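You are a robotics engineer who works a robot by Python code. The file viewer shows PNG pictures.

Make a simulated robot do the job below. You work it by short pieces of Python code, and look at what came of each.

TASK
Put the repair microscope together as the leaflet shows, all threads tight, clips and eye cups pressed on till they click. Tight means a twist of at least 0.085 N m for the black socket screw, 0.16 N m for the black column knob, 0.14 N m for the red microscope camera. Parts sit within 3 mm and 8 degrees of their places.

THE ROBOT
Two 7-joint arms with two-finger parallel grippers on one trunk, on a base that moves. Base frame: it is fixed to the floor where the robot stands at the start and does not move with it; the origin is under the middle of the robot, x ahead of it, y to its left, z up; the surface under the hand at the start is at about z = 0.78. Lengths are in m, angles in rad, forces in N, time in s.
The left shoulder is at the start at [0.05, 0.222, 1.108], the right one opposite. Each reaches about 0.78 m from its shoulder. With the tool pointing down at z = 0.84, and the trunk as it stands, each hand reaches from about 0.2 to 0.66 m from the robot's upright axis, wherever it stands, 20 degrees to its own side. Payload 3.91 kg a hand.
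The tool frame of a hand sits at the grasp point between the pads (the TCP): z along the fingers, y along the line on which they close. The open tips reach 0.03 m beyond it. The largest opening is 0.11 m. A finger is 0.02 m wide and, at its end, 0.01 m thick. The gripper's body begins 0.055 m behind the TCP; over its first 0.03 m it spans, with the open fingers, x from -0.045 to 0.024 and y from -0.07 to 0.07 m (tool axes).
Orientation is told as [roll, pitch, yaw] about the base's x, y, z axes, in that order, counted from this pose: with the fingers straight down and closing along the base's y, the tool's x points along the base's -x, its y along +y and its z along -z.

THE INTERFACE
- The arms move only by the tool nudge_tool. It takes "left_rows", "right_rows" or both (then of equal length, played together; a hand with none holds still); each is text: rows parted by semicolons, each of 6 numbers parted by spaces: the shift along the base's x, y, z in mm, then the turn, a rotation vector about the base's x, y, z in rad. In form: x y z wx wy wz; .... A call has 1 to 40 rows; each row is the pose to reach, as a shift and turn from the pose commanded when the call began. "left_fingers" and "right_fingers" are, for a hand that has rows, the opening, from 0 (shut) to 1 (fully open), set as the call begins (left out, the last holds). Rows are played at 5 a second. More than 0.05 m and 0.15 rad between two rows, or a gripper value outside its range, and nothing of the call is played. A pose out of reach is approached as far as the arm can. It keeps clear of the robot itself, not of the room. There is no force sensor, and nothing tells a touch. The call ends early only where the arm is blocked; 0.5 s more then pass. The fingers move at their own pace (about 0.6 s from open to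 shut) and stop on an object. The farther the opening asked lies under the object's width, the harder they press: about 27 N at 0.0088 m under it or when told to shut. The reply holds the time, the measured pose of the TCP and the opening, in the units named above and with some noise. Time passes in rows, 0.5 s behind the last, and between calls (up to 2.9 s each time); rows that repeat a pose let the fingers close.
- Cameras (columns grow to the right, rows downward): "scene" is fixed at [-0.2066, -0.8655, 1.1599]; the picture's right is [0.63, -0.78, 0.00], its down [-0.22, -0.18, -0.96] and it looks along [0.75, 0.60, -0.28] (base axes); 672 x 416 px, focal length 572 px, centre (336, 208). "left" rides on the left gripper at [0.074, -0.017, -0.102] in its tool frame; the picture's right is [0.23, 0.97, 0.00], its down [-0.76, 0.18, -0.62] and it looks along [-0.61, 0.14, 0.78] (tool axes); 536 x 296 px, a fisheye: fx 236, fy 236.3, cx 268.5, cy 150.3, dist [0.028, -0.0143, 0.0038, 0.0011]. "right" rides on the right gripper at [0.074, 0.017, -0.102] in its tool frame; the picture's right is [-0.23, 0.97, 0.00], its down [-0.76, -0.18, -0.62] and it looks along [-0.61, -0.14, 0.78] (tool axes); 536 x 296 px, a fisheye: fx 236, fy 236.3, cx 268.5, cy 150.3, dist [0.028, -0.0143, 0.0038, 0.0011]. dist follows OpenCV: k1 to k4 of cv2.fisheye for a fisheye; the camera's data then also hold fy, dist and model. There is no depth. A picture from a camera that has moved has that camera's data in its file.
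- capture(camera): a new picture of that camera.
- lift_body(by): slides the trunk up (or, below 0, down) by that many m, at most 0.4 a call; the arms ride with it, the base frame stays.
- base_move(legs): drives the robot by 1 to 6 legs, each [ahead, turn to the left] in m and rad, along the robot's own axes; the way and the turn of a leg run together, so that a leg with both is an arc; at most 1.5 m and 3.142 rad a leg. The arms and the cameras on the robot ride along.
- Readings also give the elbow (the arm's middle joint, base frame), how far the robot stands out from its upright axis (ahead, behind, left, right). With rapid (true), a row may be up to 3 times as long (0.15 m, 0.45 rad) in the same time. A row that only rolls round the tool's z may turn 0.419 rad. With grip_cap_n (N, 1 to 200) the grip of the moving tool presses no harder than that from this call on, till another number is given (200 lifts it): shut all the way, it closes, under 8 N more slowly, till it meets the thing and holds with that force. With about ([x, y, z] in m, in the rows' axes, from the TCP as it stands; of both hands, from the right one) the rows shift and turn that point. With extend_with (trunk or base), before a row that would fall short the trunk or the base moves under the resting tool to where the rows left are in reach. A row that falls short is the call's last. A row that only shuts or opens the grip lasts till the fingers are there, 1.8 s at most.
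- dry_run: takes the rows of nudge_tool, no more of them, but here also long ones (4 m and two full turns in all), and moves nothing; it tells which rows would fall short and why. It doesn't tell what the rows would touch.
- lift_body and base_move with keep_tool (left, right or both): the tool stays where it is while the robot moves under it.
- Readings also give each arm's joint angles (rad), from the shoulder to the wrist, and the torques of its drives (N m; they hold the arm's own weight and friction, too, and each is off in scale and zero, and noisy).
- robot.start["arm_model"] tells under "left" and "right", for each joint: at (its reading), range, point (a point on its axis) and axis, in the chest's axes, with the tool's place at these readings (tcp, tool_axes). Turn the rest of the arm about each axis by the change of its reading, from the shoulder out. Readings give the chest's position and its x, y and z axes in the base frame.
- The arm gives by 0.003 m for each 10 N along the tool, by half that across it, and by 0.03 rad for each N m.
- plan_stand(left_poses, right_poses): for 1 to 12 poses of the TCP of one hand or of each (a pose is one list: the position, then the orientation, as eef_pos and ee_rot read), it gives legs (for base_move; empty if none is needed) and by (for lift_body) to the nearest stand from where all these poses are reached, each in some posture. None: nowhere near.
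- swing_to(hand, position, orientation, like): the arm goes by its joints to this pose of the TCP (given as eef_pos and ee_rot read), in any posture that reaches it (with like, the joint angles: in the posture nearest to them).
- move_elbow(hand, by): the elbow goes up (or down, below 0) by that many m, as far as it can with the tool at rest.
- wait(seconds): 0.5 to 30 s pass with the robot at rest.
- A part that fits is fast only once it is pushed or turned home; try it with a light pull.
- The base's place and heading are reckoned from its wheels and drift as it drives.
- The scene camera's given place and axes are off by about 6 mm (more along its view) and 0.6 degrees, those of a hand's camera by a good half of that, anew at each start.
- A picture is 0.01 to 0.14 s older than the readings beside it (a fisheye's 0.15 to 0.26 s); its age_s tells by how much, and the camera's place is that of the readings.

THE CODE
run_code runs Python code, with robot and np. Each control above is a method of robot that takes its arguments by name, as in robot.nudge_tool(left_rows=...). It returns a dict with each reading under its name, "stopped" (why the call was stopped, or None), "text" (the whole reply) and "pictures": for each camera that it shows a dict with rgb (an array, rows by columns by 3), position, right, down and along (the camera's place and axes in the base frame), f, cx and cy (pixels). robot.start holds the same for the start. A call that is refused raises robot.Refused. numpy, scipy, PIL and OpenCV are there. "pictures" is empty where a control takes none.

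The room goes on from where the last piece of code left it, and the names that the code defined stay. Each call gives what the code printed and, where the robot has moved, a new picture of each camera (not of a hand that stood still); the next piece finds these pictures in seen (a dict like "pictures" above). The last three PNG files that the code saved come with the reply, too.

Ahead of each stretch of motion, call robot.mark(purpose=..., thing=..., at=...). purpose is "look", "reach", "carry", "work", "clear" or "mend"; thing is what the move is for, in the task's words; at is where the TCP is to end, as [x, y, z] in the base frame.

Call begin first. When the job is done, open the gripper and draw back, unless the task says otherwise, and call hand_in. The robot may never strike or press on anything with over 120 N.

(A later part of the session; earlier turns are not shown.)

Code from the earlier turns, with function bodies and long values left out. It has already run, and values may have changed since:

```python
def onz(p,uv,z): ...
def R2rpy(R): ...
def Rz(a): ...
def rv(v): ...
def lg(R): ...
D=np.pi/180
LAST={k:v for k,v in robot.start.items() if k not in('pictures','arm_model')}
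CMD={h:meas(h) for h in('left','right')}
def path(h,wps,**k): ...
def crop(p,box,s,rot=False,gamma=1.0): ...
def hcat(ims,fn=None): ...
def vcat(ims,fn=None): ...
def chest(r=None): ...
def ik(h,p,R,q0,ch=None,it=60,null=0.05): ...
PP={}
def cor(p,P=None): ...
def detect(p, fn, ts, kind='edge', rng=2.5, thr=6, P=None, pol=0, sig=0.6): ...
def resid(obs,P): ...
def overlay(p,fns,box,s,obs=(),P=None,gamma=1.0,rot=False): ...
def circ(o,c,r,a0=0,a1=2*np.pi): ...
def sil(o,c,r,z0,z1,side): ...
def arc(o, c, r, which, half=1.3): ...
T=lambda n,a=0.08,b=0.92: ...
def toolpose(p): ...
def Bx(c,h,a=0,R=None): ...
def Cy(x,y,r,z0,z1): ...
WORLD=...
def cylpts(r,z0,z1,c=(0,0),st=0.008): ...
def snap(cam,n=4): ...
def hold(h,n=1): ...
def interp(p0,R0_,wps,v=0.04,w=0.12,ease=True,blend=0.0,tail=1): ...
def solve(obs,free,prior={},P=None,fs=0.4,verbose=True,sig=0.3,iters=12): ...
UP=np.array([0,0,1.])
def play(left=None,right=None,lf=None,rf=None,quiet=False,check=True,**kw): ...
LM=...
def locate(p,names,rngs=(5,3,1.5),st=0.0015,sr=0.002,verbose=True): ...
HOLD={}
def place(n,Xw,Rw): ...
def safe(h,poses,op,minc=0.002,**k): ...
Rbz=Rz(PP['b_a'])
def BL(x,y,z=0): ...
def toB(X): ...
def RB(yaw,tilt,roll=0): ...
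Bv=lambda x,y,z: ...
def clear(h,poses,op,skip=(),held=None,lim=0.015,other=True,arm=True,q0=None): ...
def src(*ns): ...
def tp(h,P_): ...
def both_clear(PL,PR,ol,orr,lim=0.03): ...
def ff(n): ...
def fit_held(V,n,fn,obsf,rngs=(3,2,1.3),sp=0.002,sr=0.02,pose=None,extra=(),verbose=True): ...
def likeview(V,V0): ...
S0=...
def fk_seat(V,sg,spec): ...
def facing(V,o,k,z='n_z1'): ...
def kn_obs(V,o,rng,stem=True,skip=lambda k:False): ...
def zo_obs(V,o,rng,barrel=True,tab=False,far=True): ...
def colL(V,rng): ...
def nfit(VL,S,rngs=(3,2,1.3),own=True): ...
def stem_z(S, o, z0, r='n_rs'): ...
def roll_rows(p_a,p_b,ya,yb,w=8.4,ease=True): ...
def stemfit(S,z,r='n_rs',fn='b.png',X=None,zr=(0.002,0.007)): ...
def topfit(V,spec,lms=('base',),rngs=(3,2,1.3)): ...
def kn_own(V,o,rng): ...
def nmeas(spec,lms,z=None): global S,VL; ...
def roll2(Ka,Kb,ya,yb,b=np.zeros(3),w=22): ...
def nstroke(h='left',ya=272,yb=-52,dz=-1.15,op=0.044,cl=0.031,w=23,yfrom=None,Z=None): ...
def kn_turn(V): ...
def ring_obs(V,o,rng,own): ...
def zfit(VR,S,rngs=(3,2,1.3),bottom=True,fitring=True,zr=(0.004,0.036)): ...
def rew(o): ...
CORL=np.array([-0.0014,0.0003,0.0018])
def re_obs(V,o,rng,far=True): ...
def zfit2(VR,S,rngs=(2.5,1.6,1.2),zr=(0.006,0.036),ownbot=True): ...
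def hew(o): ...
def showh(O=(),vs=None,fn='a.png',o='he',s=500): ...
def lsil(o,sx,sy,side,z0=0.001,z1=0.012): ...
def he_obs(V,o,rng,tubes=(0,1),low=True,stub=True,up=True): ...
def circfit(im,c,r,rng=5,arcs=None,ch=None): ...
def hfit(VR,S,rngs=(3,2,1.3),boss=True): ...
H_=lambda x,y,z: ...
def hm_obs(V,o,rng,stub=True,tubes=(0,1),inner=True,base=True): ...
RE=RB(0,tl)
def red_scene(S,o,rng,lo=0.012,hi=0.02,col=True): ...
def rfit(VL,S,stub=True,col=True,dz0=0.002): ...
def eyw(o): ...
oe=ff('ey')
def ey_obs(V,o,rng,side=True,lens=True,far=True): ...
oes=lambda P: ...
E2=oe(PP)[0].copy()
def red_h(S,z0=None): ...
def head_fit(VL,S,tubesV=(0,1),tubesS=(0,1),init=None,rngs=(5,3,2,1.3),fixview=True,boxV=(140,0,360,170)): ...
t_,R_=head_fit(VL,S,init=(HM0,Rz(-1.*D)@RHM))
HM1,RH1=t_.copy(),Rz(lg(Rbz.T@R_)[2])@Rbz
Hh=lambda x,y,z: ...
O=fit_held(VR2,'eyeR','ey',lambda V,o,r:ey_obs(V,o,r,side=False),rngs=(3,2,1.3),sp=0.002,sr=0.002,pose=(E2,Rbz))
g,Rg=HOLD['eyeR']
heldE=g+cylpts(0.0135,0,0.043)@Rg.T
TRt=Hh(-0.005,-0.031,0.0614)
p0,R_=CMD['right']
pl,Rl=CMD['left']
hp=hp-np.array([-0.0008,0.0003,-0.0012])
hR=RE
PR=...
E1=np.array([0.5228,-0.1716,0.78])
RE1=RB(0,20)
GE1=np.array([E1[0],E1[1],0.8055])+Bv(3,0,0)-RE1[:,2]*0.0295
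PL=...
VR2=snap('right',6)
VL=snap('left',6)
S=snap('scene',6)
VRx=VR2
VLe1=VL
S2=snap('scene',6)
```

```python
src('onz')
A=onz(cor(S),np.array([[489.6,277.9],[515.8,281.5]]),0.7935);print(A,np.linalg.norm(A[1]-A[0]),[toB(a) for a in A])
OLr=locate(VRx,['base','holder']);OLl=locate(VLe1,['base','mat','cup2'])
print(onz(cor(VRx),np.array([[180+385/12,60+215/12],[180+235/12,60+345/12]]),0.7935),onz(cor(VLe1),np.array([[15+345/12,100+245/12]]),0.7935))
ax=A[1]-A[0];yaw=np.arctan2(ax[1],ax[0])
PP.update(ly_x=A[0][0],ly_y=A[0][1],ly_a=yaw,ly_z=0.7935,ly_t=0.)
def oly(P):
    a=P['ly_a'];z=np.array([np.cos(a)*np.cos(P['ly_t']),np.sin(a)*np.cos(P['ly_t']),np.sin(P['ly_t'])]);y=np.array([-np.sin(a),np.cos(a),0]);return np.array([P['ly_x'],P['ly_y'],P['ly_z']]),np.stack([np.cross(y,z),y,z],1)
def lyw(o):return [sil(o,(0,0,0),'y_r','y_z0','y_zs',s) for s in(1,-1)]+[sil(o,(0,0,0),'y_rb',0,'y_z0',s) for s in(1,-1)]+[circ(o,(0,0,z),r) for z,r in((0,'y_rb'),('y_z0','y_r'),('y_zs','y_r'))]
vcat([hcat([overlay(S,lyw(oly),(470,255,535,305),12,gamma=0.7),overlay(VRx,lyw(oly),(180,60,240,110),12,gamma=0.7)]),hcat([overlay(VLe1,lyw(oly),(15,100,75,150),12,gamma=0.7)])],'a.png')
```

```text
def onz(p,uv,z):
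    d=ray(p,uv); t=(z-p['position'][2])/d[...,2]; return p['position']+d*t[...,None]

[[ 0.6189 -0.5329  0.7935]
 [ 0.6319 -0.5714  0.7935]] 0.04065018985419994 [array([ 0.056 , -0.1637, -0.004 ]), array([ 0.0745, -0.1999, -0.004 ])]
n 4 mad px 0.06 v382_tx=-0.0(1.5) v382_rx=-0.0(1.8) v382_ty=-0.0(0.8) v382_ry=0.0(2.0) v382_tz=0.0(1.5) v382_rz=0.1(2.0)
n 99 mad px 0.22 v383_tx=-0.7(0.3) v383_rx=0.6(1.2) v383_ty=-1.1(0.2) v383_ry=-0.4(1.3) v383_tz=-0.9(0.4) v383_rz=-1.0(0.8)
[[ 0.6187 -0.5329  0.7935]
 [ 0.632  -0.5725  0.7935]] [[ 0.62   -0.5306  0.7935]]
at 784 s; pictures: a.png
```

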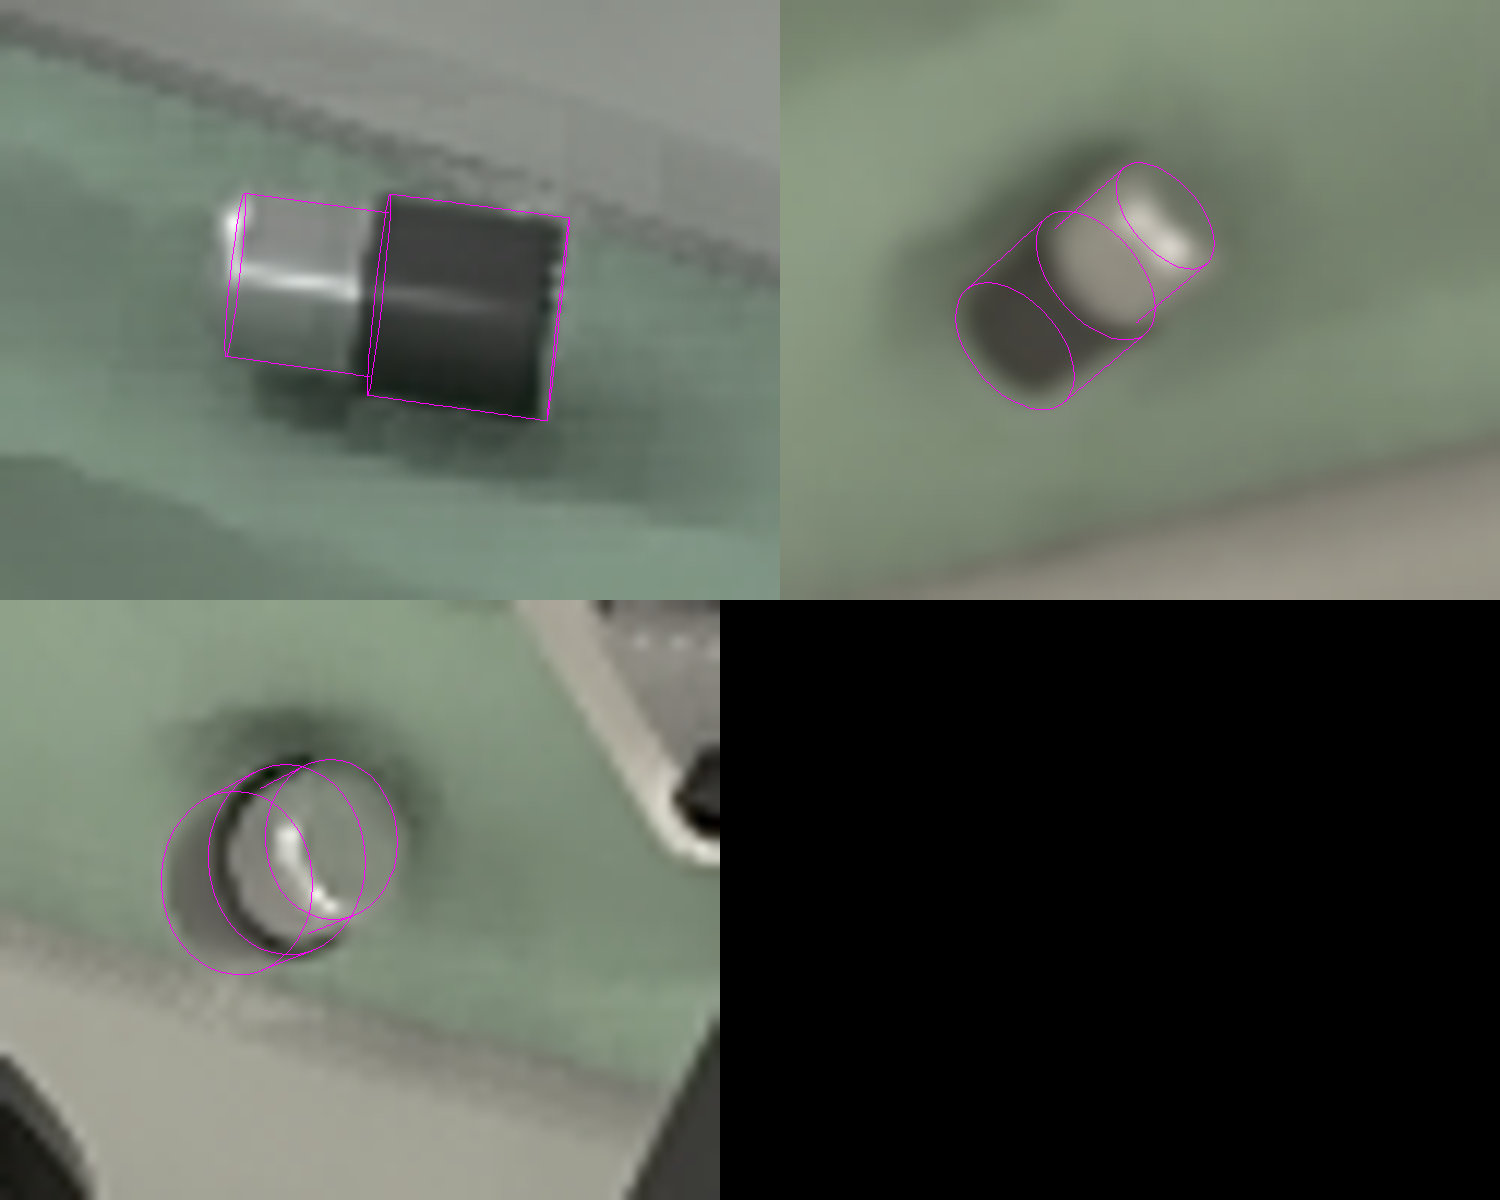

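```python
def ly_obs(V,o,rng,bar=True):
    O=[detect(V,sil(o,(0,0,0),'y_r','y_z0+0.002','y_zs-0.002',s),T(7),'edge',rng,3) for s in(1,-1)]
    if bar:O+=[detect(V,sil(o,(0,0,0),'y_rb',0.003,0.015,s),T(5),'edge',rng,2) for s in(1,-1)]
    return O
for rng in(2,1.5):
    OS=ly_obs(S,oly,rng)+[detect(S,arc(oly,(0,0,'y_z0'),'y_r','near',1.0),T(8),'edge',rng,3),detect(S,arc(oly,(0,0,'y_zl'),'y_r','near',1.0),T(8),'edge',rng,3)]
    OR_=ly_obs(VRx,oly,rng,bar=False)+[detect(VRx,arc(oly,(0,0,'y_zs'),'y_r','near',1.2),T(8),'edge',rng,3)]
    solve(OS+OR_,['ly_x','ly_y','ly_a','ly_t','ly_z'],{'ly_z':(0.7935,0.001),'ly_t':(0,0.05)})
Xe,Re=oly(PP);aL=PP['ly_a']-PP['b_a'];print(Xe,aL/D,PP['ly_t']/D)
WORLD['eyeLy']=[Bx(Xe+Re[:,2]*0.0215,(0.0135,0.0135,0.0215),R=Re)]
Xm=Xe+Re[:,2]*0.031;print(toB(Xm))
def gpose(Xm,ax,th,ph,cam,dep=0.008):
    # ax: unit axis barrel->lens; tool leans over lens end by th, away from wall by ph
    n=np.cross(UP,ax);n/=np.linalg.norm(n)   # to the wall side
    if n@Rbz[:,0]<0:n=-n
    dn=np.cross(ax,np.cross(ax,UP));dn/=np.linalg.norm(dn);z0=dn*np.cos(ph*D)+n*np.sin(ph*D);z=z0*np.cos(th*D)-ax*np.sin(th*D)
    x=(ax*np.cos(th*D)+z0*np.sin(th*D))*cam;y=np.cross(z,x);R=np.stack([x,y,z],1);return Xm+z*(dep-0.0295),R
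for cam in(-1,1):
    for th,ph in((0,0),(10,5),(15,8)):
        G,RG=gpose(Xm,Re[:,2],th,ph,cam);print(cam,th,ph,np.round(R2rpy(RG)/D))
        p0,R_=CMD['right'];P_=interp(p0,R_,[(p0+Bv(20,-130,0),rv(lg(RG@R_.T)*0.4)@R_),(G-RG[:,2]*0.08,RG),(G,RG)])
        clear('right',P_,0.042,lim=0.02,skip=('eyeLy','redM'),other=False)
```

```text
n 60 mad px 0.26 ly_x=618.4(1.0) ly_y=-530.9(0.1) ly_a=-1242.2(27.7) ly_t=-31.8(13.3) ly_z=794.0(0.5)
n 58 mad px 0.26 ly_x=617.8(1.1) ly_y=-530.9(0.1) ly_a=-1227.2(29.7) ly_t=-25.6(13.6) ly_z=793.8(0.5)
[ 0.6178 -0.5309  0.7938] -61.85818707828393 -1.4695021348612276
[ 0.0693 -0.1892 -0.0045]
-1 0 0 [  0.   1. -70.]
right 16 rows; near: finger-table 4.8@14, body-wall 10.2@11 | ik err 0.0000 margin 0.16 q_end [ 1.14  0.65 -1.5   1.11  1.37 -1.25  1.6 ]
-1 10 5 [  5.  11. -69.]
right 16 rows; near: finger-table 0.5@14, body-wall 9.1@11 | ik err 0.0000 margin 0.16 q_end [ 1.09  0.7  -1.4   1.06  1.54 -1.2   1.41]
-1 15 8 [  8.  16. -68.]
right 17 rows; near: finger-table -1.7@15, body-wall 9.8@12 | ik err 0.0000 margin 0.16 q_end [ 1.05  0.71 -1.34  1.02  1.62 -1.19  1.29]
1 0 0 [  0.  -1. 110.]
right 23 rows; near: finger-table 4.8@21, body-wall 10.2@18 | ik err 0.0000 margin 0.13 q_end [ 1.14  0.65 -1.49  1.11  1.36 -1.26 -1.55]
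1 10 5 [ -5. -11. 111.]
right 23 rows; near: finger-table 0.5@21, body-wall 9.1@18 | ik err 0.0000 margin 0.11 q_end [ 1.07  0.69 -1.37  1.06  1.52 -1.22 -1.74]
1 15 8 [ -8. -16. 112.]
right 23 rows; near: finger-table -1.7@21, body-wall 9.7@18 | ik err 0.0000 margin 0.09 q_end [ 1.03  0.7  -1.29  1.02  1.59 -1.21 -1.85]
at 784 s; pictures: none, as the robot has not moved
```

```python
def upright(G,RG,Xe,Re,h,Xt):
    # tool pose with the eyepiece upright, bottom at Xt, fingers heading h (local, deg)
    g=(Xe-G)@RG;a=Re[:,2]@RG
    zt=np.array([0,0,1.]);u=zt-a*(zt@a);u/=np.linalg.norm(u);hw_=Rbz@np.array([np.cos(h*D),np.sin(h*D),0])
    R=np.stack([hw_,np.cross(UP,hw_),UP],1)@np.stack([u,np.cross(a,u),a],1).T;return Xt-R@g,R
for cam in(-1,1):
    th,ph=6,2
    G,RG=gpose(Xm,Re[:,2],th,ph,cam,dep=0.0085);p0,R_=CMD['right'];q=np.array(LAST['right_joint angles'])
    for p,R in interp(p0,R_,[(p0+Bv(20,-130,0),rv(lg(RG@R_.T)*0.4)@R_),(G-RG[:,2]*0.08,RG),(G,RG)]):q,e=ik('right',p,R,q,it=25,null=0.02)
    qg=q.copy();he=(cylpts(0.0135,0,0.043)@Re.T+Xe-G)@RG
    for h in(30,50,70,90,110):
        I,RI=upright(G,RG,Xe,Re,h,TRt+UP*0.01);Rm=rv(lg(RI@RG.T)*0.5)@RG
        P_=interp(G,RG,[(G+Bv(-30,0,60),RG),(BL(-0.06,-0.2,0.2),Rm),(I+Bv(0,-40,15),RI),(I,RI),(I-UP*0.029,RI)])
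        print(cam,h,round(np.linalg.norm(lg(RI@RG.T))/D),end=' ');clear('right',P_,0.027,lim=0.02,held=he,skip=('eyeLy',('held','table'),('finger','table'),('held','headM')),other=False,q0=qg)
```

```text
-1 30 121 right 25 rows; near: finger-headM 1.2@23, body-wall 17.2@0 | ik err 0.2796 margin 0.02 q_end [ 0.49  1.23 -1.37  2.49 -0.78 -0.98  1.53]
-1 50 133 right 26 rows; near: finger-headM 1.2@24, body-wall 17.5@0 | ik err 0.1099 margin 0.02 q_end [ 0.84  1.44 -1.54  2.49 -1.03 -0.42  2.02]
-1 70 146 right 28 rows; near: finger-headM 1.2@26, body-wall 17.4@0, finger-redM 18.0@26 | ik err 0.1272 margin 0.02 q_end [-0.14  1.19 -0.27  2.36  2.33 -0.38 -1.33]
-1 90 159 right 30 rows; near: finger-headM 1.2@28, finger-redM 12.2@28, body-wall 17.4@0 | ik err 0.0632 margin 0.02 q_end [ 0.13  0.98 -0.32  2.1   2.31 -0.95 -1.29]
-1 110 173 right 32 rows; near: finger-headM 1.2@30, finger-redM 11.2@30, body-wall 17.4@0 | ik err 0.0000 margin 0.09 q_end [ 0.35  0.67 -0.28  1.83  2.21 -1.52 -1.2 ]
1 30 121 right 25 rows; near: finger-headM 1.2@23, body-wall 17.2@0 | ik err 0.2798 margin 0.02 q_end [ 0.52  1.23 -1.4   2.49 -0.79 -0.98 -1.6 ]
1 50 133 right 26 rows; near: finger-headM 1.2@24, body-wall 17.5@0 | ik err 0.1102 margin 0.02 q_end [ 0.79  1.44 -1.5   2.49 -1.03 -0.42 -1.13]
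1 70 146 right 28 rows; near: finger-headM 1.2@26, body-wall 17.4@0, finger-redM 18.0@26 | ik err 0.3815 margin 0.02 q_end [ 2.88  2.55 -2.55  2.45  1.73 -1.04 -2.98]
1 90 159 right 30 rows; near: finger-headM 1.2@28, finger-redM 12.2@28, body-wall 17.4@0 | ik err 0.4706 margin 0.02 q_end [ 2.95  2.55 -2.55  2.24  1.88 -1.4  -2.98]
1 110 173 right 32 rows; near: finger-headM 1.2@30, finger-redM 11.2@30, body-wall 17.4@0 | ik err 0.3892 margin 0.02 q_end [ 0.4  -0.05  0.32  1.71  1.81 -1.99 -2.98]
at 784 s; pictures: none, as the robot has not moved
```

```python
O=fit_held(VLe1,'eyeL','e1f',lambda V,o,r:ey_obs(V,o,r),rngs=(4,3,2,1.3),sp=0.002,sr=0.002,pose=(E1,Rbz))
t,R=toolpose(VLe1);E1n=t+R@(HOLD['eyeL'][0]+CORL);print(ff('e1f')(PP)[0],E1n)
hcat([overlay(VLe1,sum(eyw(ff('e1f')).values(),[]),(230,45,300,125),10,O,gamma=0.7)],'a.png')
G,RG=gpose(Xm,Re[:,2],0,0,-1,dep=0.0095);p0,R_=CMD['right'];q=np.array(LAST['right_joint angles'])
PRa=interp(p0,R_,[(p0+Bv(15,-90,5),rv(lg(RG@R_.T)*0.25)@R_),(G+Bv(-30,0,130),rv(lg(RG@R_.T)*0.9)@R_),(G+Bv(-8,0,35),RG)],v=0.035,blend=0.03)
q=safe('right',PRa,0.042,lim=0.03,other=False)
for yw in(-95,-105,-120):
    ax2=Rbz@np.array([np.cos(yw*D),np.sin(yw*D),0]);Xm2=Xm+Bv(-20,0,0);Xm2[2]=0.7935
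    P_=[gpose(Xm2,ax2,th,0,-1,dep=0.0065) for th in np.linspace(0,60,10)];print(yw,end=' ');q2=clear('right',P_,0.033,lim=0.03,skip=('eyeLy',),other=False,q0=q)
    G2,RG2=P_[-1];Re2=np.stack([np.cross(np.cross(UP,ax2),ax2),np.cross(UP,ax2),ax2],1);Xe2=Xm2-ax2*0.033;he=(cylpts(0.0135,0,0.043)@Re2.T+Xe2-G2)@RG2
    for h in(0,30,60):
        I,RI=upright(G2,RG2,Xe2,Re2,h,TRt+UP*0.01);Rm=rv(lg(RI@RG2.T)*0.6)@RG2
        P_=interp(G2,RG2,[(G2+Bv(-10,0,60),RG2),(BL(-0.06,-0.17,0.24),Rm),(I+Bv(0,-40,15),RI),(I,RI),(I-UP*0.029,RI)])
        print('   ',h,round(np.linalg.norm(lg(RI@RG2.T))/D),end=' ');clear('right',P_,0.027,lim=0.02,held=he,skip=('eyeLy',('held','table'),('finger','table'),('held','headM')),other=False,q0=q2)
```

```text
n 58 mad px 0.22 e1f_x=522.7(0.3) e1f_y=-171.8(0.1) e1f_z=781.2(0.3) e1f_u=-0.2(1.9) e1f_v=-0.2(1.9) e1f_w=-0.0(2.0)
eyeL in tool mm [11.72 -0.57 96.14]
[ 0.5227 -0.1718  0.7812] [ 0.5252 -0.1707  0.7808]
right 15 rows; near: finger-eyeLy 11.9@13, body-wall 18.9@13, finger-redM 20.9@0 | ik err 0.0000 margin 0.16 q_end [ 1.21  0.72 -1.52  1.25  1.4  -1.3   1.66]
-95 right 10 rows; near: finger-table 1.6@9, body-table 16.0@9 | ik err 0.0000 margin 0.52 q_end [ 0.74  0.6  -0.71  0.55  2.02 -1.45  1.17]
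    0 123 right 25 rows; near: finger-headM 3.3@23, finger-redM 15.2@22 | ik err 0.0095 margin 0.02 q_end [ 1.93  0.63 -1.72  2.49  1.3  -1.55  1.92]
    30 142 right 27 rows; near: finger-headM 3.3@25 | ik err 0.0292 margin 0.02 q_end [ 1.59  0.9  -1.41  2.49  1.24 -1.45  1.17]
    60 162 right 30 rows; near: finger-headM 3.3@28, finger-redM 19.5@27 | ik err 0.0000 margin 0.08 q_end [ 1.31  1.02 -1.13  2.44  1.45 -1.33  0.39]
-105 right 10 rows; near: finger-table 1.6@9, body-table 16.0@9 | ik err 0.0000 margin 0.56 q_end [ 0.56  0.71 -0.64  0.87  2.07 -1.22  1.36]
    0 129 right 26 rows; near: finger-headM 3.3@24, finger-redM 15.2@23 | ik err 0.0094 margin 0.02 q_end [ 1.92  0.63 -1.72  2.49  1.29 -1.55  1.92]
    30 149 right 28 rows; near: finger-headM 3.3@26 | ik err 0.0292 margin 0.02 q_end [ 1.57  0.89 -1.39  2.49  1.24 -1.46  1.17]
    60 169 right 31 rows; near: finger-headM 3.3@29, finger-redM 19.5@28 | ik err 0.0000 margin 0.08 q_end [ 1.29  1.02 -1.1   2.44  1.45 -1.34  0.38]
-120 right 10 rows; near: finger-table 1.6@9, cam-wall 14.4@0, body-table 16.0@9 | ik err 0.0000 margin 0.30 q_end [ 0.35  0.81 -0.57  1.18  2.09 -0.87  1.57]
    0 139 right 27 rows; near: finger-headM 3.3@25, finger-redM 15.2@24 | ik err 0.0108 margin 0.02 q_end [ 1.92  0.63 -1.72  2.49  1.29 -1.55  1.91]
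    30 159 right 30 rows; near: finger-headM 3.3@28 | ik err 0.0291 margin 0.02 q_end [ 1.56  0.89 -1.38  2.49  1.24 -1.47  1.17]
    60 180 right 33 rows; near: finger-headM 3.3@31, finger-redM 19.5@30 | ik err 0.0000 margin 0.08 q_end [ 1.26  1.01 -1.08  2.44  1.45 -1.36  0.38]
at 784 s; pictures: a.png
```

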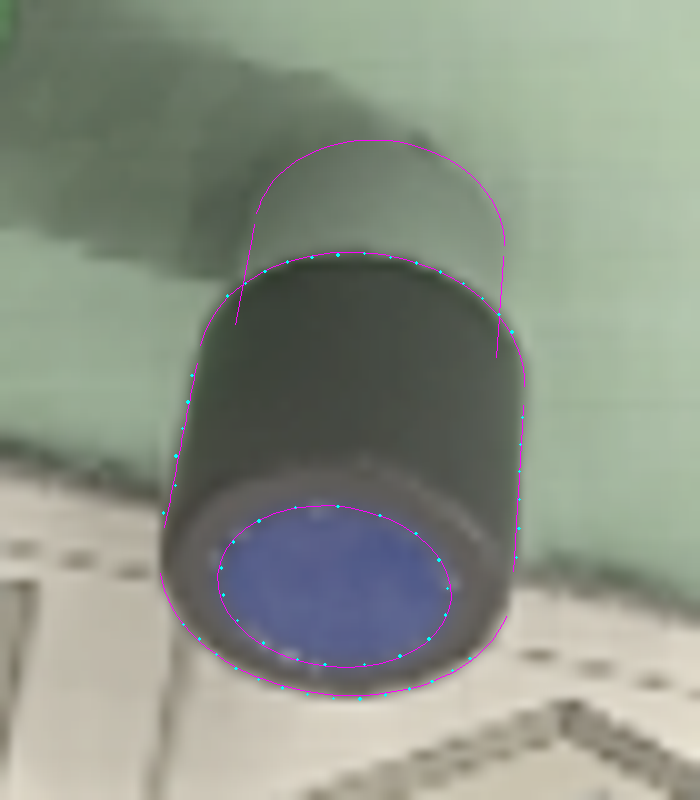

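```python
yw=-105;ax2=Rbz@np.array([np.cos(yw*D),np.sin(yw*D),0]);Re2=np.stack([np.cross(np.cross(UP,ax2),ax2),np.cross(UP,ax2),ax2],1);Xe2=Xm2-ax2*0.033
for th in(60,65):
  G2,RG2=gpose(Xm2,ax2,th,0,-1,dep=0.0065)
  for dzc in(0,-0.06):
    ch=(chest()[0]+UP*dzc,chest()[1])
    for h in(-40,-20,0,60,80):
        I,RI=upright(G2,RG2,Xe2,Re2,h,TRt+UP*0.01);out=[]
        for dz in(0,-0.029):
            q,e=ik('right',I+UP*dz,RI,np.array([1.7,0.65,-1.4,2.3,1.5,-1.7,1.7-h*D*1.3]),ch,null=0.02);out.append((np.round(q,2),round(e,4)))
        print(th,dzc,h,out[0],out[1][0][3],out[1][1])
```

```text
60 0 -40 (array([ 2.17,  0.35, -1.83,  2.24,  1.69, -1.63,  2.52]), np.float64(0.0)) 2.26 0.0
60 0 -20 (array([ 2.09,  0.48, -1.74,  2.37,  1.53, -1.62,  2.23]), np.float64(0.0)) 2.39 0.0
60 0 0 (array([ 1.97,  0.64, -1.63,  2.47,  1.41, -1.58,  1.87]), np.float64(0.0)) 2.49 0.0006
60 0 60 (array([ 1.54,  1.04, -1.25,  2.42,  1.59, -1.29,  0.4 ]), np.float64(0.0)) 2.44 0.0
60 0 80 (array([ 1.48,  1.04, -1.21,  2.29,  1.77, -1.29, -0.09]), np.float64(0.0)) 2.31 0.0
60 -0.06 -40 (array([ 2.32,  0.38, -1.77,  2.16,  1.85, -1.68,  2.38]), np.float64(0.0)) 2.21 0.0
60 -0.06 -20 (array([ 2.24,  0.51, -1.66,  2.29,  1.72, -1.65,  2.11]), np.float64(0.0)) 2.34 0.0
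60 -0.06 0 (array([ 2.13,  0.66, -1.54,  2.38,  1.63, -1.6 ,  1.76]), np.float64(0.0)) 2.43 0.0
60 -0.06 60 (array([ 1.7 ,  0.99, -1.18,  2.33,  1.78, -1.39,  0.39]), np.float64(0.0)) 2.38 0.0
60 -0.06 80 (array([ 1.63,  0.99, -1.15,  2.22,  1.93, -1.4 , -0.07]), np.float64(0.0)) 2.26 0.0
65 0 -40 (array([ 2.13,  0.41, -1.79,  2.22,  1.72, -1.63,  2.46]), np.float64(0.0)) 2.24 0.0
65 0 -20 (array([ 2.06,  0.52, -1.71,  2.33,  1.59, -1.61,  2.16]), np.float64(0.0)) 2.36 0.0
65 0 0 (array([ 1.96,  0.66, -1.61,  2.41,  1.5 , -1.57,  1.79]), np.float64(0.0)) 2.44 0.0
65 0 60 (array([ 1.6 ,  0.97, -1.29,  2.37,  1.63, -1.37,  0.41]), np.float64(0.0)) 2.39 0.0
65 0 80 (array([ 1.55,  0.98, -1.26,  2.27,  1.78, -1.37, -0.05]), np.float64(0.0)) 2.29 0.0
65 -0.06 -40 (array([ 2.28,  0.43, -1.74,  2.14,  1.88, -1.67,  2.34]), np.float64(0.0)) 2.19 0.0
65 -0.06 -20 (array([ 2.21,  0.54, -1.64,  2.25,  1.78, -1.65,  2.04]), np.float64(0.0)) 2.29 0.0
65 -0.06 0 (array([ 2.11,  0.67, -1.53,  2.32,  1.7 , -1.61,  1.69]), np.float64(0.0)) 2.37 0.0
65 -0.06 60 (array([ 1.76,  0.93, -1.23,  2.28,  1.82, -1.46,  0.4 ]), np.float64(0.0)) 2.33 0.0
65 -0.06 80 (array([ 1.7 ,  0.93, -1.21,  2.19,  1.94, -1.47, -0.03]), np.float64(0.0)) 2.23 0.0
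at 784 s; pictures: none, as the robot has not moved
```

```python
pl,Rl=CMD['left']
GE1c=GE1+Bv(0.5,-0.2,0)-np.array([0,0,0.0003])
E1c=(E1n+ff('e1f')(PP)[0])/2
GE1c=np.array([E1c[0],E1c[1],0.8052])+Bv(3,0,0)-RE1[:,2]*0.0295-np.array([0.0,0.0007,0.0005])
print((GE1c-pl)@Rl*1000)
PL=path('left',[(GE1c,RE1)],v=0.012,tail=2)
safe('left',tp('left',PL),0.045,lim=0.02,other=False);both_clear(PL,PRa,0.045,0.042)
robot.mark(purpose='mend',thing='eyepiece',at=list(map(float,PRa[-1][0])))
play(left=PL,right=PRa,rf=0.042/0.11)
VR2=snap('right',6);VL=snap('left',6);S=snap('scene',6);likeview(S,S0)
O=fit_held(VL,'eyeL','e1f',lambda V,o,r:ey_obs(V,o,r),rngs=(4,3,2,1.3),sp=0.003,sr=0.002,pose=(E1,Rbz));g,Rg=HOLD['eyeL'];print('mid body',(g+CORL+Rg@np.array([0,0,0.033]))*1000)
hcat([overlay(VR2,lyw(oly),(215,30,325,140),7,gamma=0.7),overlay(VL,sum(eyw(ff('e1f')).values(),[]),(215,55,315,155),7,O,gamma=0.7)],'a.png')
```

```text
[-0.8265 -0.1869 46.1521]
left 8 rows; near: finger-eye1 7.9@4, finger-cup2 11.9@5 | ik err 0.0000 margin 0.34 q_end [ 1.2   0.61 -1.87  2.05 -2.46  1.29 -1.51]
two arms: hands 145@0, Lhand-Rarm 228@0, Rhand-Larm 151@0, arms 235@0
left pos [ 0.5164 -0.168   0.8334] rpy(deg) [  0.1 -20.2  -8.1] open 0.0472 err mm [-0.5  2.9  1. ] deg [ 0.03 -0.17  0.34] q [ 1.2   0.63 -1.86  2.06 -2.45  1.3  -1.52]
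right pos [ 0.6195 -0.5592  0.8481] rpy(deg) [ -0.2   1.3 -70.3] open 0.0422 err mm [-1.   0.2  0.1] deg [-0.27  0.15  0.02] q [ 1.22  0.72 -1.52  1.25  1.4  -1.31  1.66]
v386 right exact [ 0.6208 -0.5593  0.8462] rpy [ -0.21   1.27 -70.34] err mm [ 0.28  0.14 -1.86] deg [-0.26  0.14 -0.02] open 0.0422
v387 left exact [ 0.5165 -0.1683  0.8345] rpy [  0.07 -20.12  -8.08] err mm [-0.46  2.63  2.11] deg [ 0.05 -0.12  0.4 ] open 0.0472
n 58 mad px 0.32 e1f_x=521.1(0.2) e1f_y=-170.3(0.1) e1f_z=784.0(0.2) e1f_u=-0.1(1.9) e1f_v=-0.1(1.9) e1f_w=-0.0(2.0)
eyeL in tool mm [12.8  -1.35 49.08]
mid body [ 0.0497 -1.014  19.888 ]
at 787 s; pictures: scene, right, left, a.png
```

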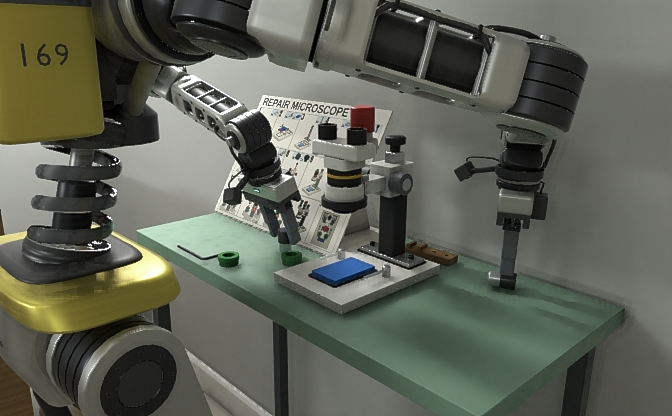

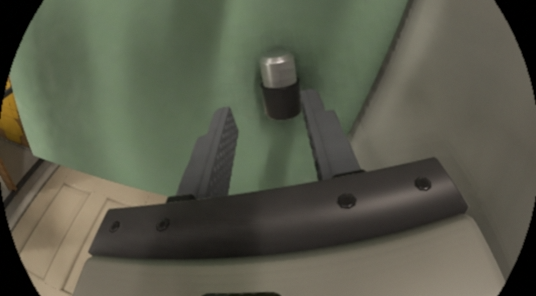

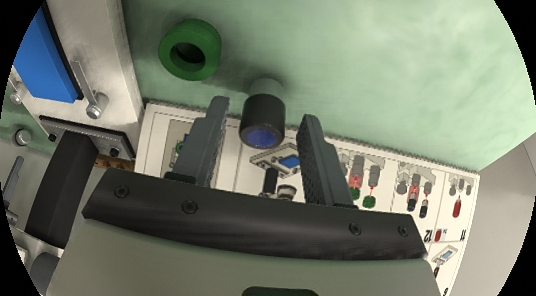

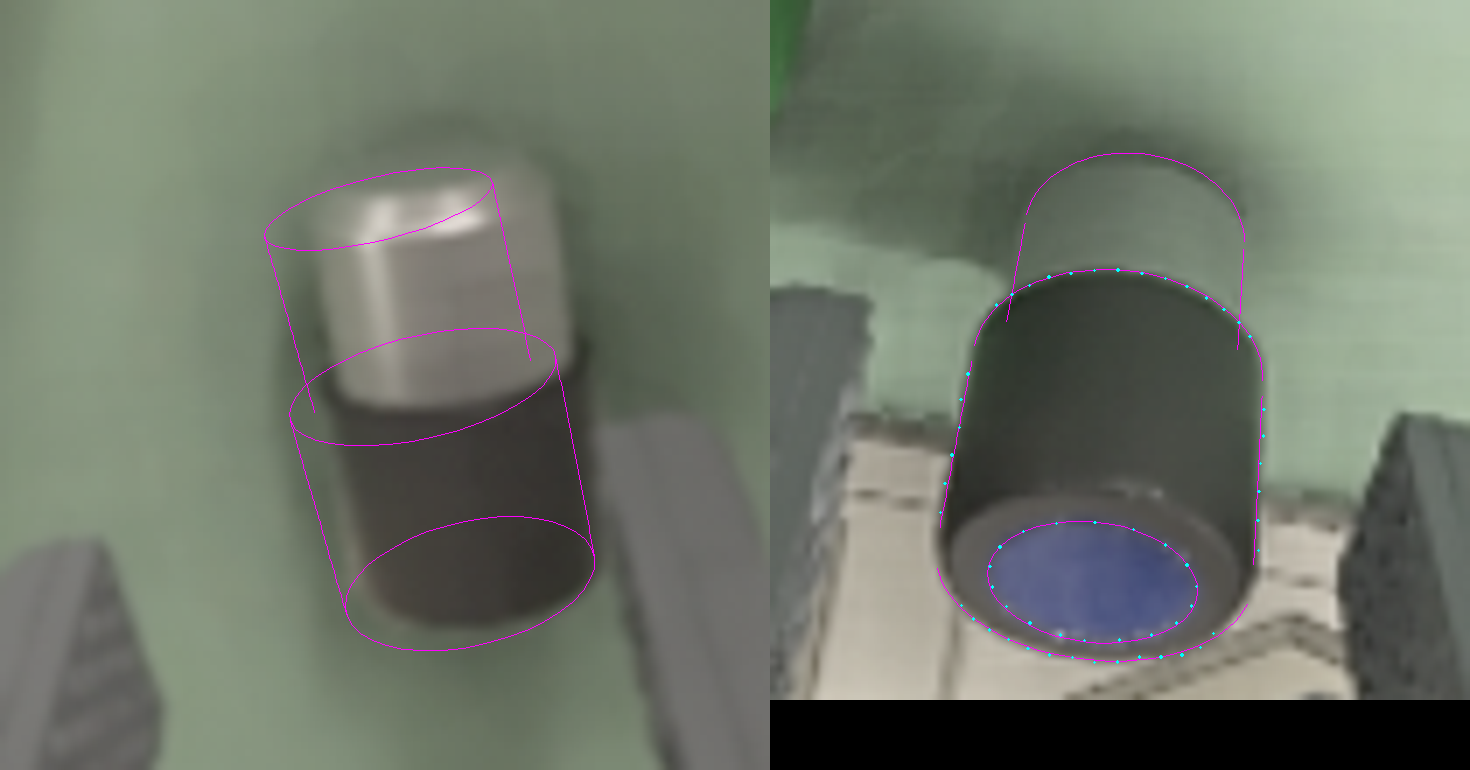

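```python
VRl1=VR2;Sl1=S
PP.update(ly_t=0.,ly_z=0.7935,y_rb=0.0113);PP['ly_x']+=0.0045;PP['ly_y']+=0.003;PP['ly_a']-=3*D
def ly_all(V,o,rng):
    return ly_obs(V,o,rng)+[detect(V,arc(o,(0,0,'y_z0'),'y_rb','near',1.1),T(10),'edge',rng,4),detect(V,arc(o,(0,0,'y_zs'),'y_r','near',1.1),T(10),'edge',rng,3)]
pr={'ly_z':(0.7935,0.0005),'ly_t':(0,0.01),'y_rb':(0.0113,0.0004),'y_z0':(0.0187,0.001)}
for rng in(4,3,2,1.3):
    O=ly_all(VR2,oly,rng);solve(O,['ly_x','ly_y','ly_a','ly_t','ly_z','y_rb','y_z0'],pr,verbose=rng<1.5)
print([round(float(np.median(r)),2) if len(r) else None for r in resid(O,PP)])
Xe,Re=oly(PP);print(Xe,(PP['ly_a']-PP['b_a'])/D)
hcat([overlay(VR2,lyw(oly),(245,40,315,130),10,O,gamma=0.7),overlay(S,lyw(oly),(470,255,535,305),12,gamma=0.7)],'a.png')
```

```text
n 40 mad px 0.20 ly_x=622.4(0.1) ly_y=-527.6(0.3) ly_a=-1339.8(4.0) ly_t=-1.7(9.1) ly_z=793.3(0.4) y_rb=11.4(0.1) y_z0=19.0(0.2)
[-0.13, 0.13, -0.07, -0.09, -0.0, 0.02]
[ 0.6224 -0.5276  0.7933] -68.31181860763903
at 787 s; pictures: a.png
```

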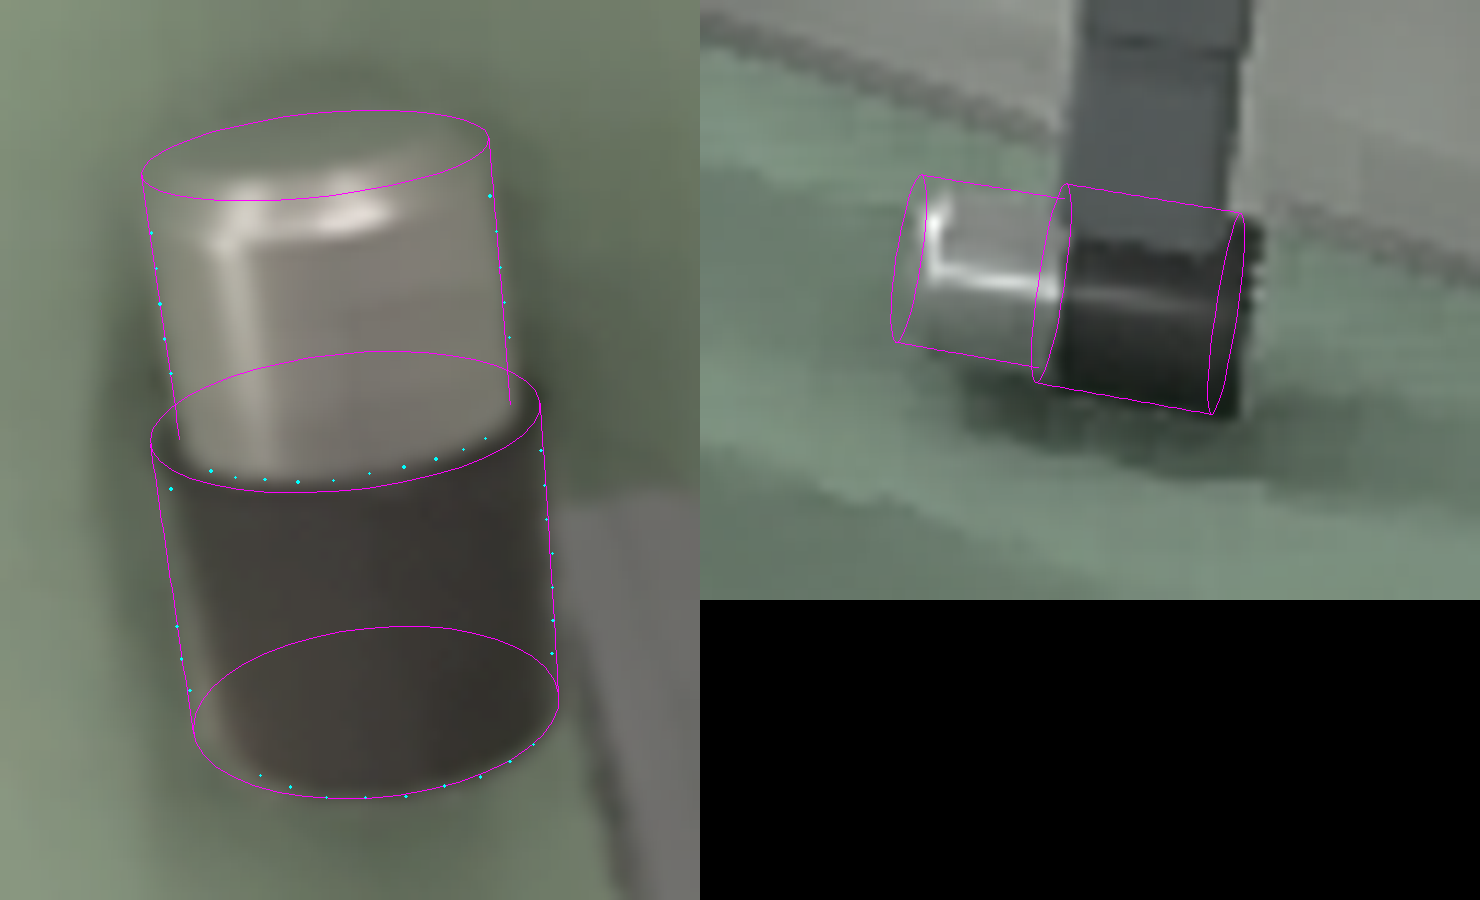

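```python
WORLD['eyeLy']=[Bx(Xe+Re[:,2]*0.0215,(0.0135,0.0135,0.0215),R=Re)]
ax1=Re[:,2].copy();ax1[2]=0;ax1/=np.linalg.norm(ax1);Xm=Xe+ax1*0.031;Xm[2]=0.7935
G,RG=gpose(Xm,ax1,0,0,-1,dep=0.0095);offR=np.array([0.0,0.0002,-0.0015]);G=G-offR
p0,R_=CMD['right'];pl,Rl=CMD['left']
PR=path('right',[(G+UP*0.022,RG),(G,RG)],v=0.01,tail=2,blend=0.004)
clear('right',[(p+offR,R) for p,R in PR],0.042,lim=0.02,other=False)
GL=pl-Rl[:,1]*0.001-UP*0.0018
robot.mark(purpose='mend',thing='eyepiece',at=list(map(float,G)))
play(right=PR,left=[(GL,Rl)],quiet=True)
play(right=hold('right',3),left=hold('left',3),rf=0.0,lf=0.0,grip_cap_n=200)
VR2=snap('right',6);VL=snap('left',6)
O=fit_held(VL,'eyeL','e1f',lambda V,o,r:ey_obs(V,o,r,side=False),rngs=(4,3,2,1.3),sp=0.003,sr=0.002,pose=ff('e1f')(PP));g,Rg=HOLD['eyeL'];print('mid body',(g+CORL+Rg@np.array([0,0,0.033]))*1000)
VLe3=VL;VRl2=VR2
hcat([overlay(VR2,lyw(oly),(215,50,325,160),7,gamma=0.7),overlay(VL,sum(eyw(ff('e1f')).values(),[]),(215,55,315,155),7,O,gamma=0.7)],'a.png')
```

```text
right 8 rows; near: finger-table 4.0@5, finger-eyeLy 6.8@1, body-wall 11.2@2 | ik err 0.0000 margin 0.70 q_end [ 1.1   0.64 -1.41  1.12  1.28 -1.3   1.72]
left pos [ 0.5171 -0.1692  0.8327] rpy(deg) [  0.1 -20.2  -8.1] open 0.0269 err mm [0.3 2.7 2.1] deg [ 0.03 -0.17  0.34] q [ 1.2   0.62 -1.86  2.05 -2.46  1.29 -1.52]
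right pos [ 0.629  -0.5572  0.8163] rpy(deg) [ -0.1  -0.1 -76.5] open 0.0264 err mm [-0.5  0.7  1.3] deg [-0.14  0.09  0.22] q [ 1.16  0.65 -1.52  1.13  1.35 -1.26  1.74]
v389 right exact [ 0.6298 -0.5565  0.8157] rpy [ -0.17  -0.17 -76.59] err mm [0.29 1.47 0.67] deg [-0.21  0.13  0.18] open 0.0264
v390 left exact [ 0.5178 -0.1707  0.8316] rpy [  0.07 -20.08  -8.25] err mm [1.05 1.2  0.94] deg [ 0.05 -0.08  0.23] open 0.0269
n 46 mad px 0.25 e1f_x=522.0(0.2) e1f_y=-171.7(0.1) e1f_z=782.9(0.2) e1f_u=-0.1(1.9) e1f_v=0.4(1.9) e1f_w=-0.0(2.0)
eyeL in tool mm [12.65 -0.46 47.14]
mid body [-0.0844 -0.1214 17.9487]
at 790 s; pictures: scene, right, left, a.png
```

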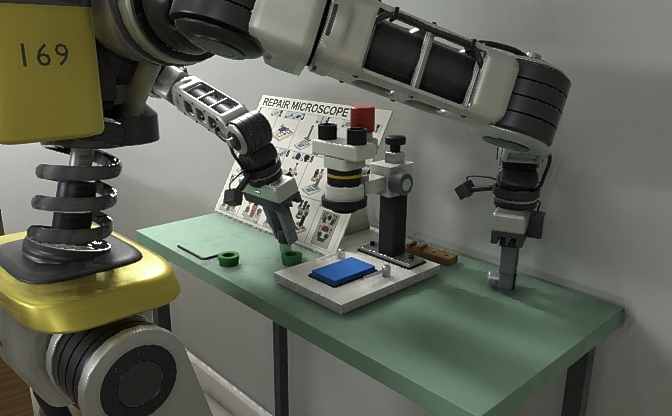

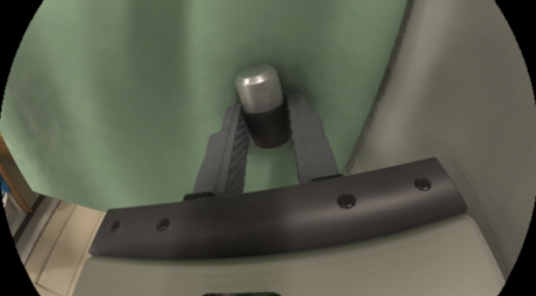

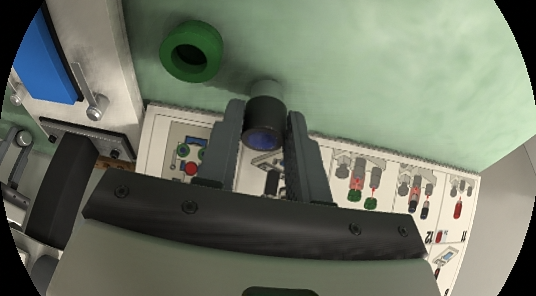

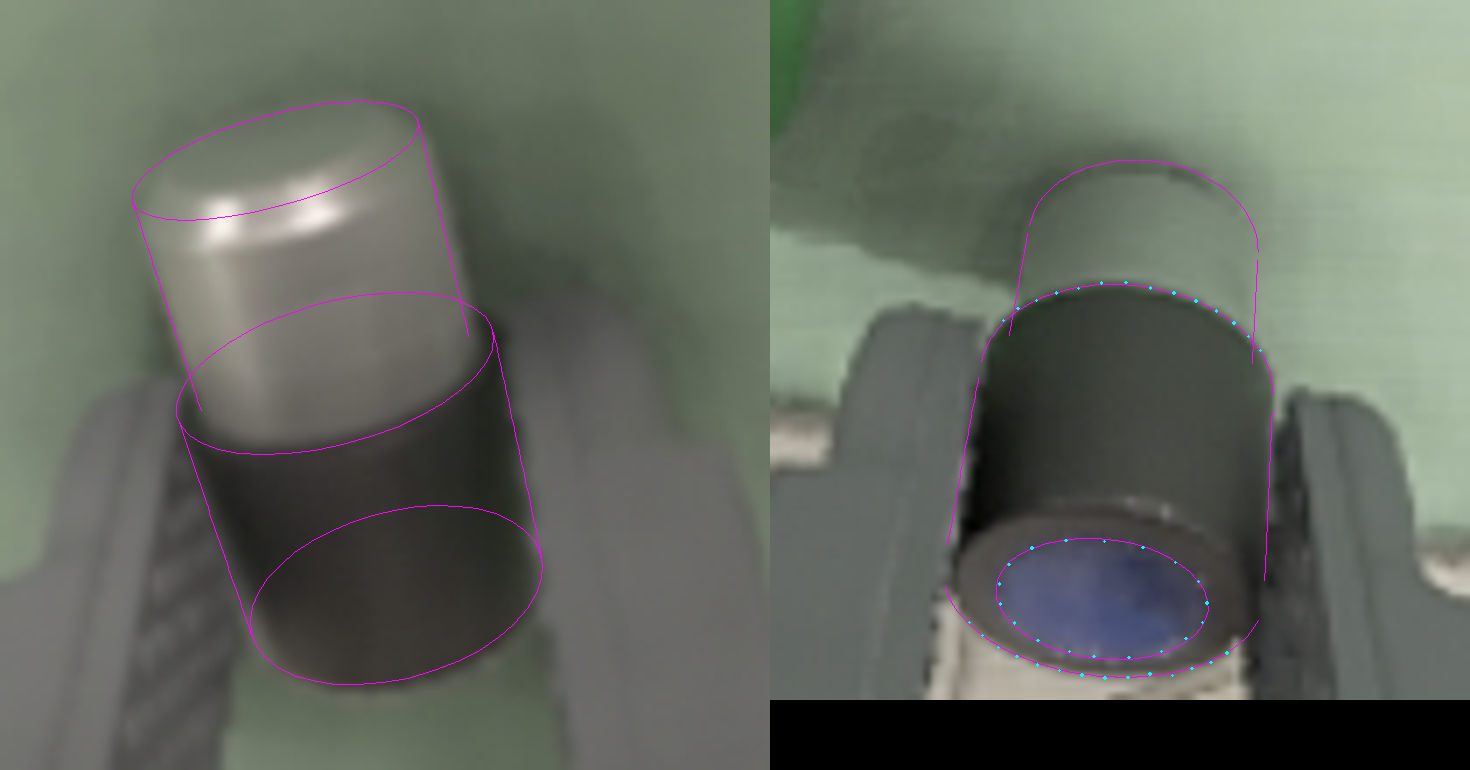

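```python
yw=-105;ax2=Rbz@np.array([np.cos(yw*D),np.sin(yw*D),0]);Xm2=Xm+Bv(-22,0,0);Xm2[2]=0.7935
p0,R_=CMD['right'];dR=Rz(np.arctan2(ax2[1],ax2[0])-np.arctan2(ax1[1],ax1[0]));G2=p0+Bv(-22,0,0)-UP*0.0005;RG2=dR@R_
Rh=rv(lg(dR)*0.5)@R_
PR=interp(p0,R_,[(p0+UP*0.005+Bv(-3,0,0),R_),((p0+G2)/2+UP*0.006+Bv(-4,0,0),Rh),(G2+UP*0.005,RG2),(G2,RG2)],v=0.005,w=0.12,tail=1)
pl,Rl=CMD['left'];WORLD.pop('eye1',None);LM.pop('eye1',None)
g,Rg=HOLD['eyeL'];heldL=g+CORL+cylpts(0.0135,0,0.043)@Rg.T
PL=[(pl+UP*0.003,Rl),(pl+UP*0.007,Rl),(pl+UP*0.013,Rl)]+interp(pl+UP*0.013,Rl,[(pl+UP*0.07+Bv(-10,0,0),Rl)],v=0.012,tail=0)
print(len(PR),len(PL));safe('right',PR,0.027,lim=0.02,other=False,skip=('eyeLy',));safe('left',PL,0.027,held=heldL,lim=0.02,other=False,skip=(('held','table'),))
robot.mark(purpose='mend',thing='eyepiece',at=list(map(float,G2)))
play(right=PR,left=PL)
VR2=snap('right',6);S=snap('scene',6);likeview(S,S0)
PP.update(ly_a=np.arctan2(ax2[1],ax2[0]),ly_x=Xm2[0]-ax2[0]*0.031,ly_y=Xm2[1]-ax2[1]*0.031)
pr={'ly_z':(0.7935,0.001),'ly_t':(0,0.02)}
for rng in(4,3,2,1.3):
    O=ly_all(VR2,oly,rng);solve(O,['ly_x','ly_y','ly_a','ly_t','ly_z'],pr,verbose=rng<1.5)
Xe,Re=oly(PP);print(Xe,(PP['ly_a']-PP['b_a'])/D)
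hcat([overlay(VR2,lyw(oly),(215,50,325,160),7,O,gamma=0.7),overlay(S,lyw(oly),(470,245,535,305),12,gamma=0.7)],'a.png')
```

```text
11 10
right 11 rows; near: finger-table 5.0@9, body-wall 12.3@0 | ik err 0.0000 margin 0.58 q_end [ 1.    0.69 -1.27  1.26  1.18 -1.36  2.41]
left 10 rows; near: finger-cup2 17.8@0 | ik err 0.0000 margin 0.30 q_end [ 1.37  0.65 -1.83  2.21 -2.28  1.39 -1.49]
left pos [ 0.5065 -0.1688  0.9029] rpy(deg) [  0.1 -20.2  -8.1] open 0.0269 err mm [-0.4  1.6  2.3] deg [ 0.03 -0.17  0.34] q [ 1.32  0.66 -1.77  2.22 -2.3   1.43 -1.51]
right pos [ 0.6063 -0.5555  0.8157] rpy(deg) [  -0.1   -0.1 -113.3] open 0.0264 err mm [-1.4 -0.8  1.2] deg [-0.03  0.08  0.12] q [ 1.13  0.71 -1.5   1.26  1.31 -1.27  2.45]
v391 right exact [ 0.6069 -0.5548  0.8156] rpy [  -0.07   -0.26 -113.44] err mm [-0.86 -0.07  1.06] deg [-0.21  0.17  0.01] open 0.0264
n 42 mad px 0.16 ly_x=619.5(0.2) ly_y=-526.9(0.2) ly_a=-2013.6(3.4) ly_t=4.2(7.8) ly_z=795.4(0.4)
[ 0.6195 -0.5269  0.7954] -106.91456432949747
at 792 s; pictures: scene, right, left, a.png
```

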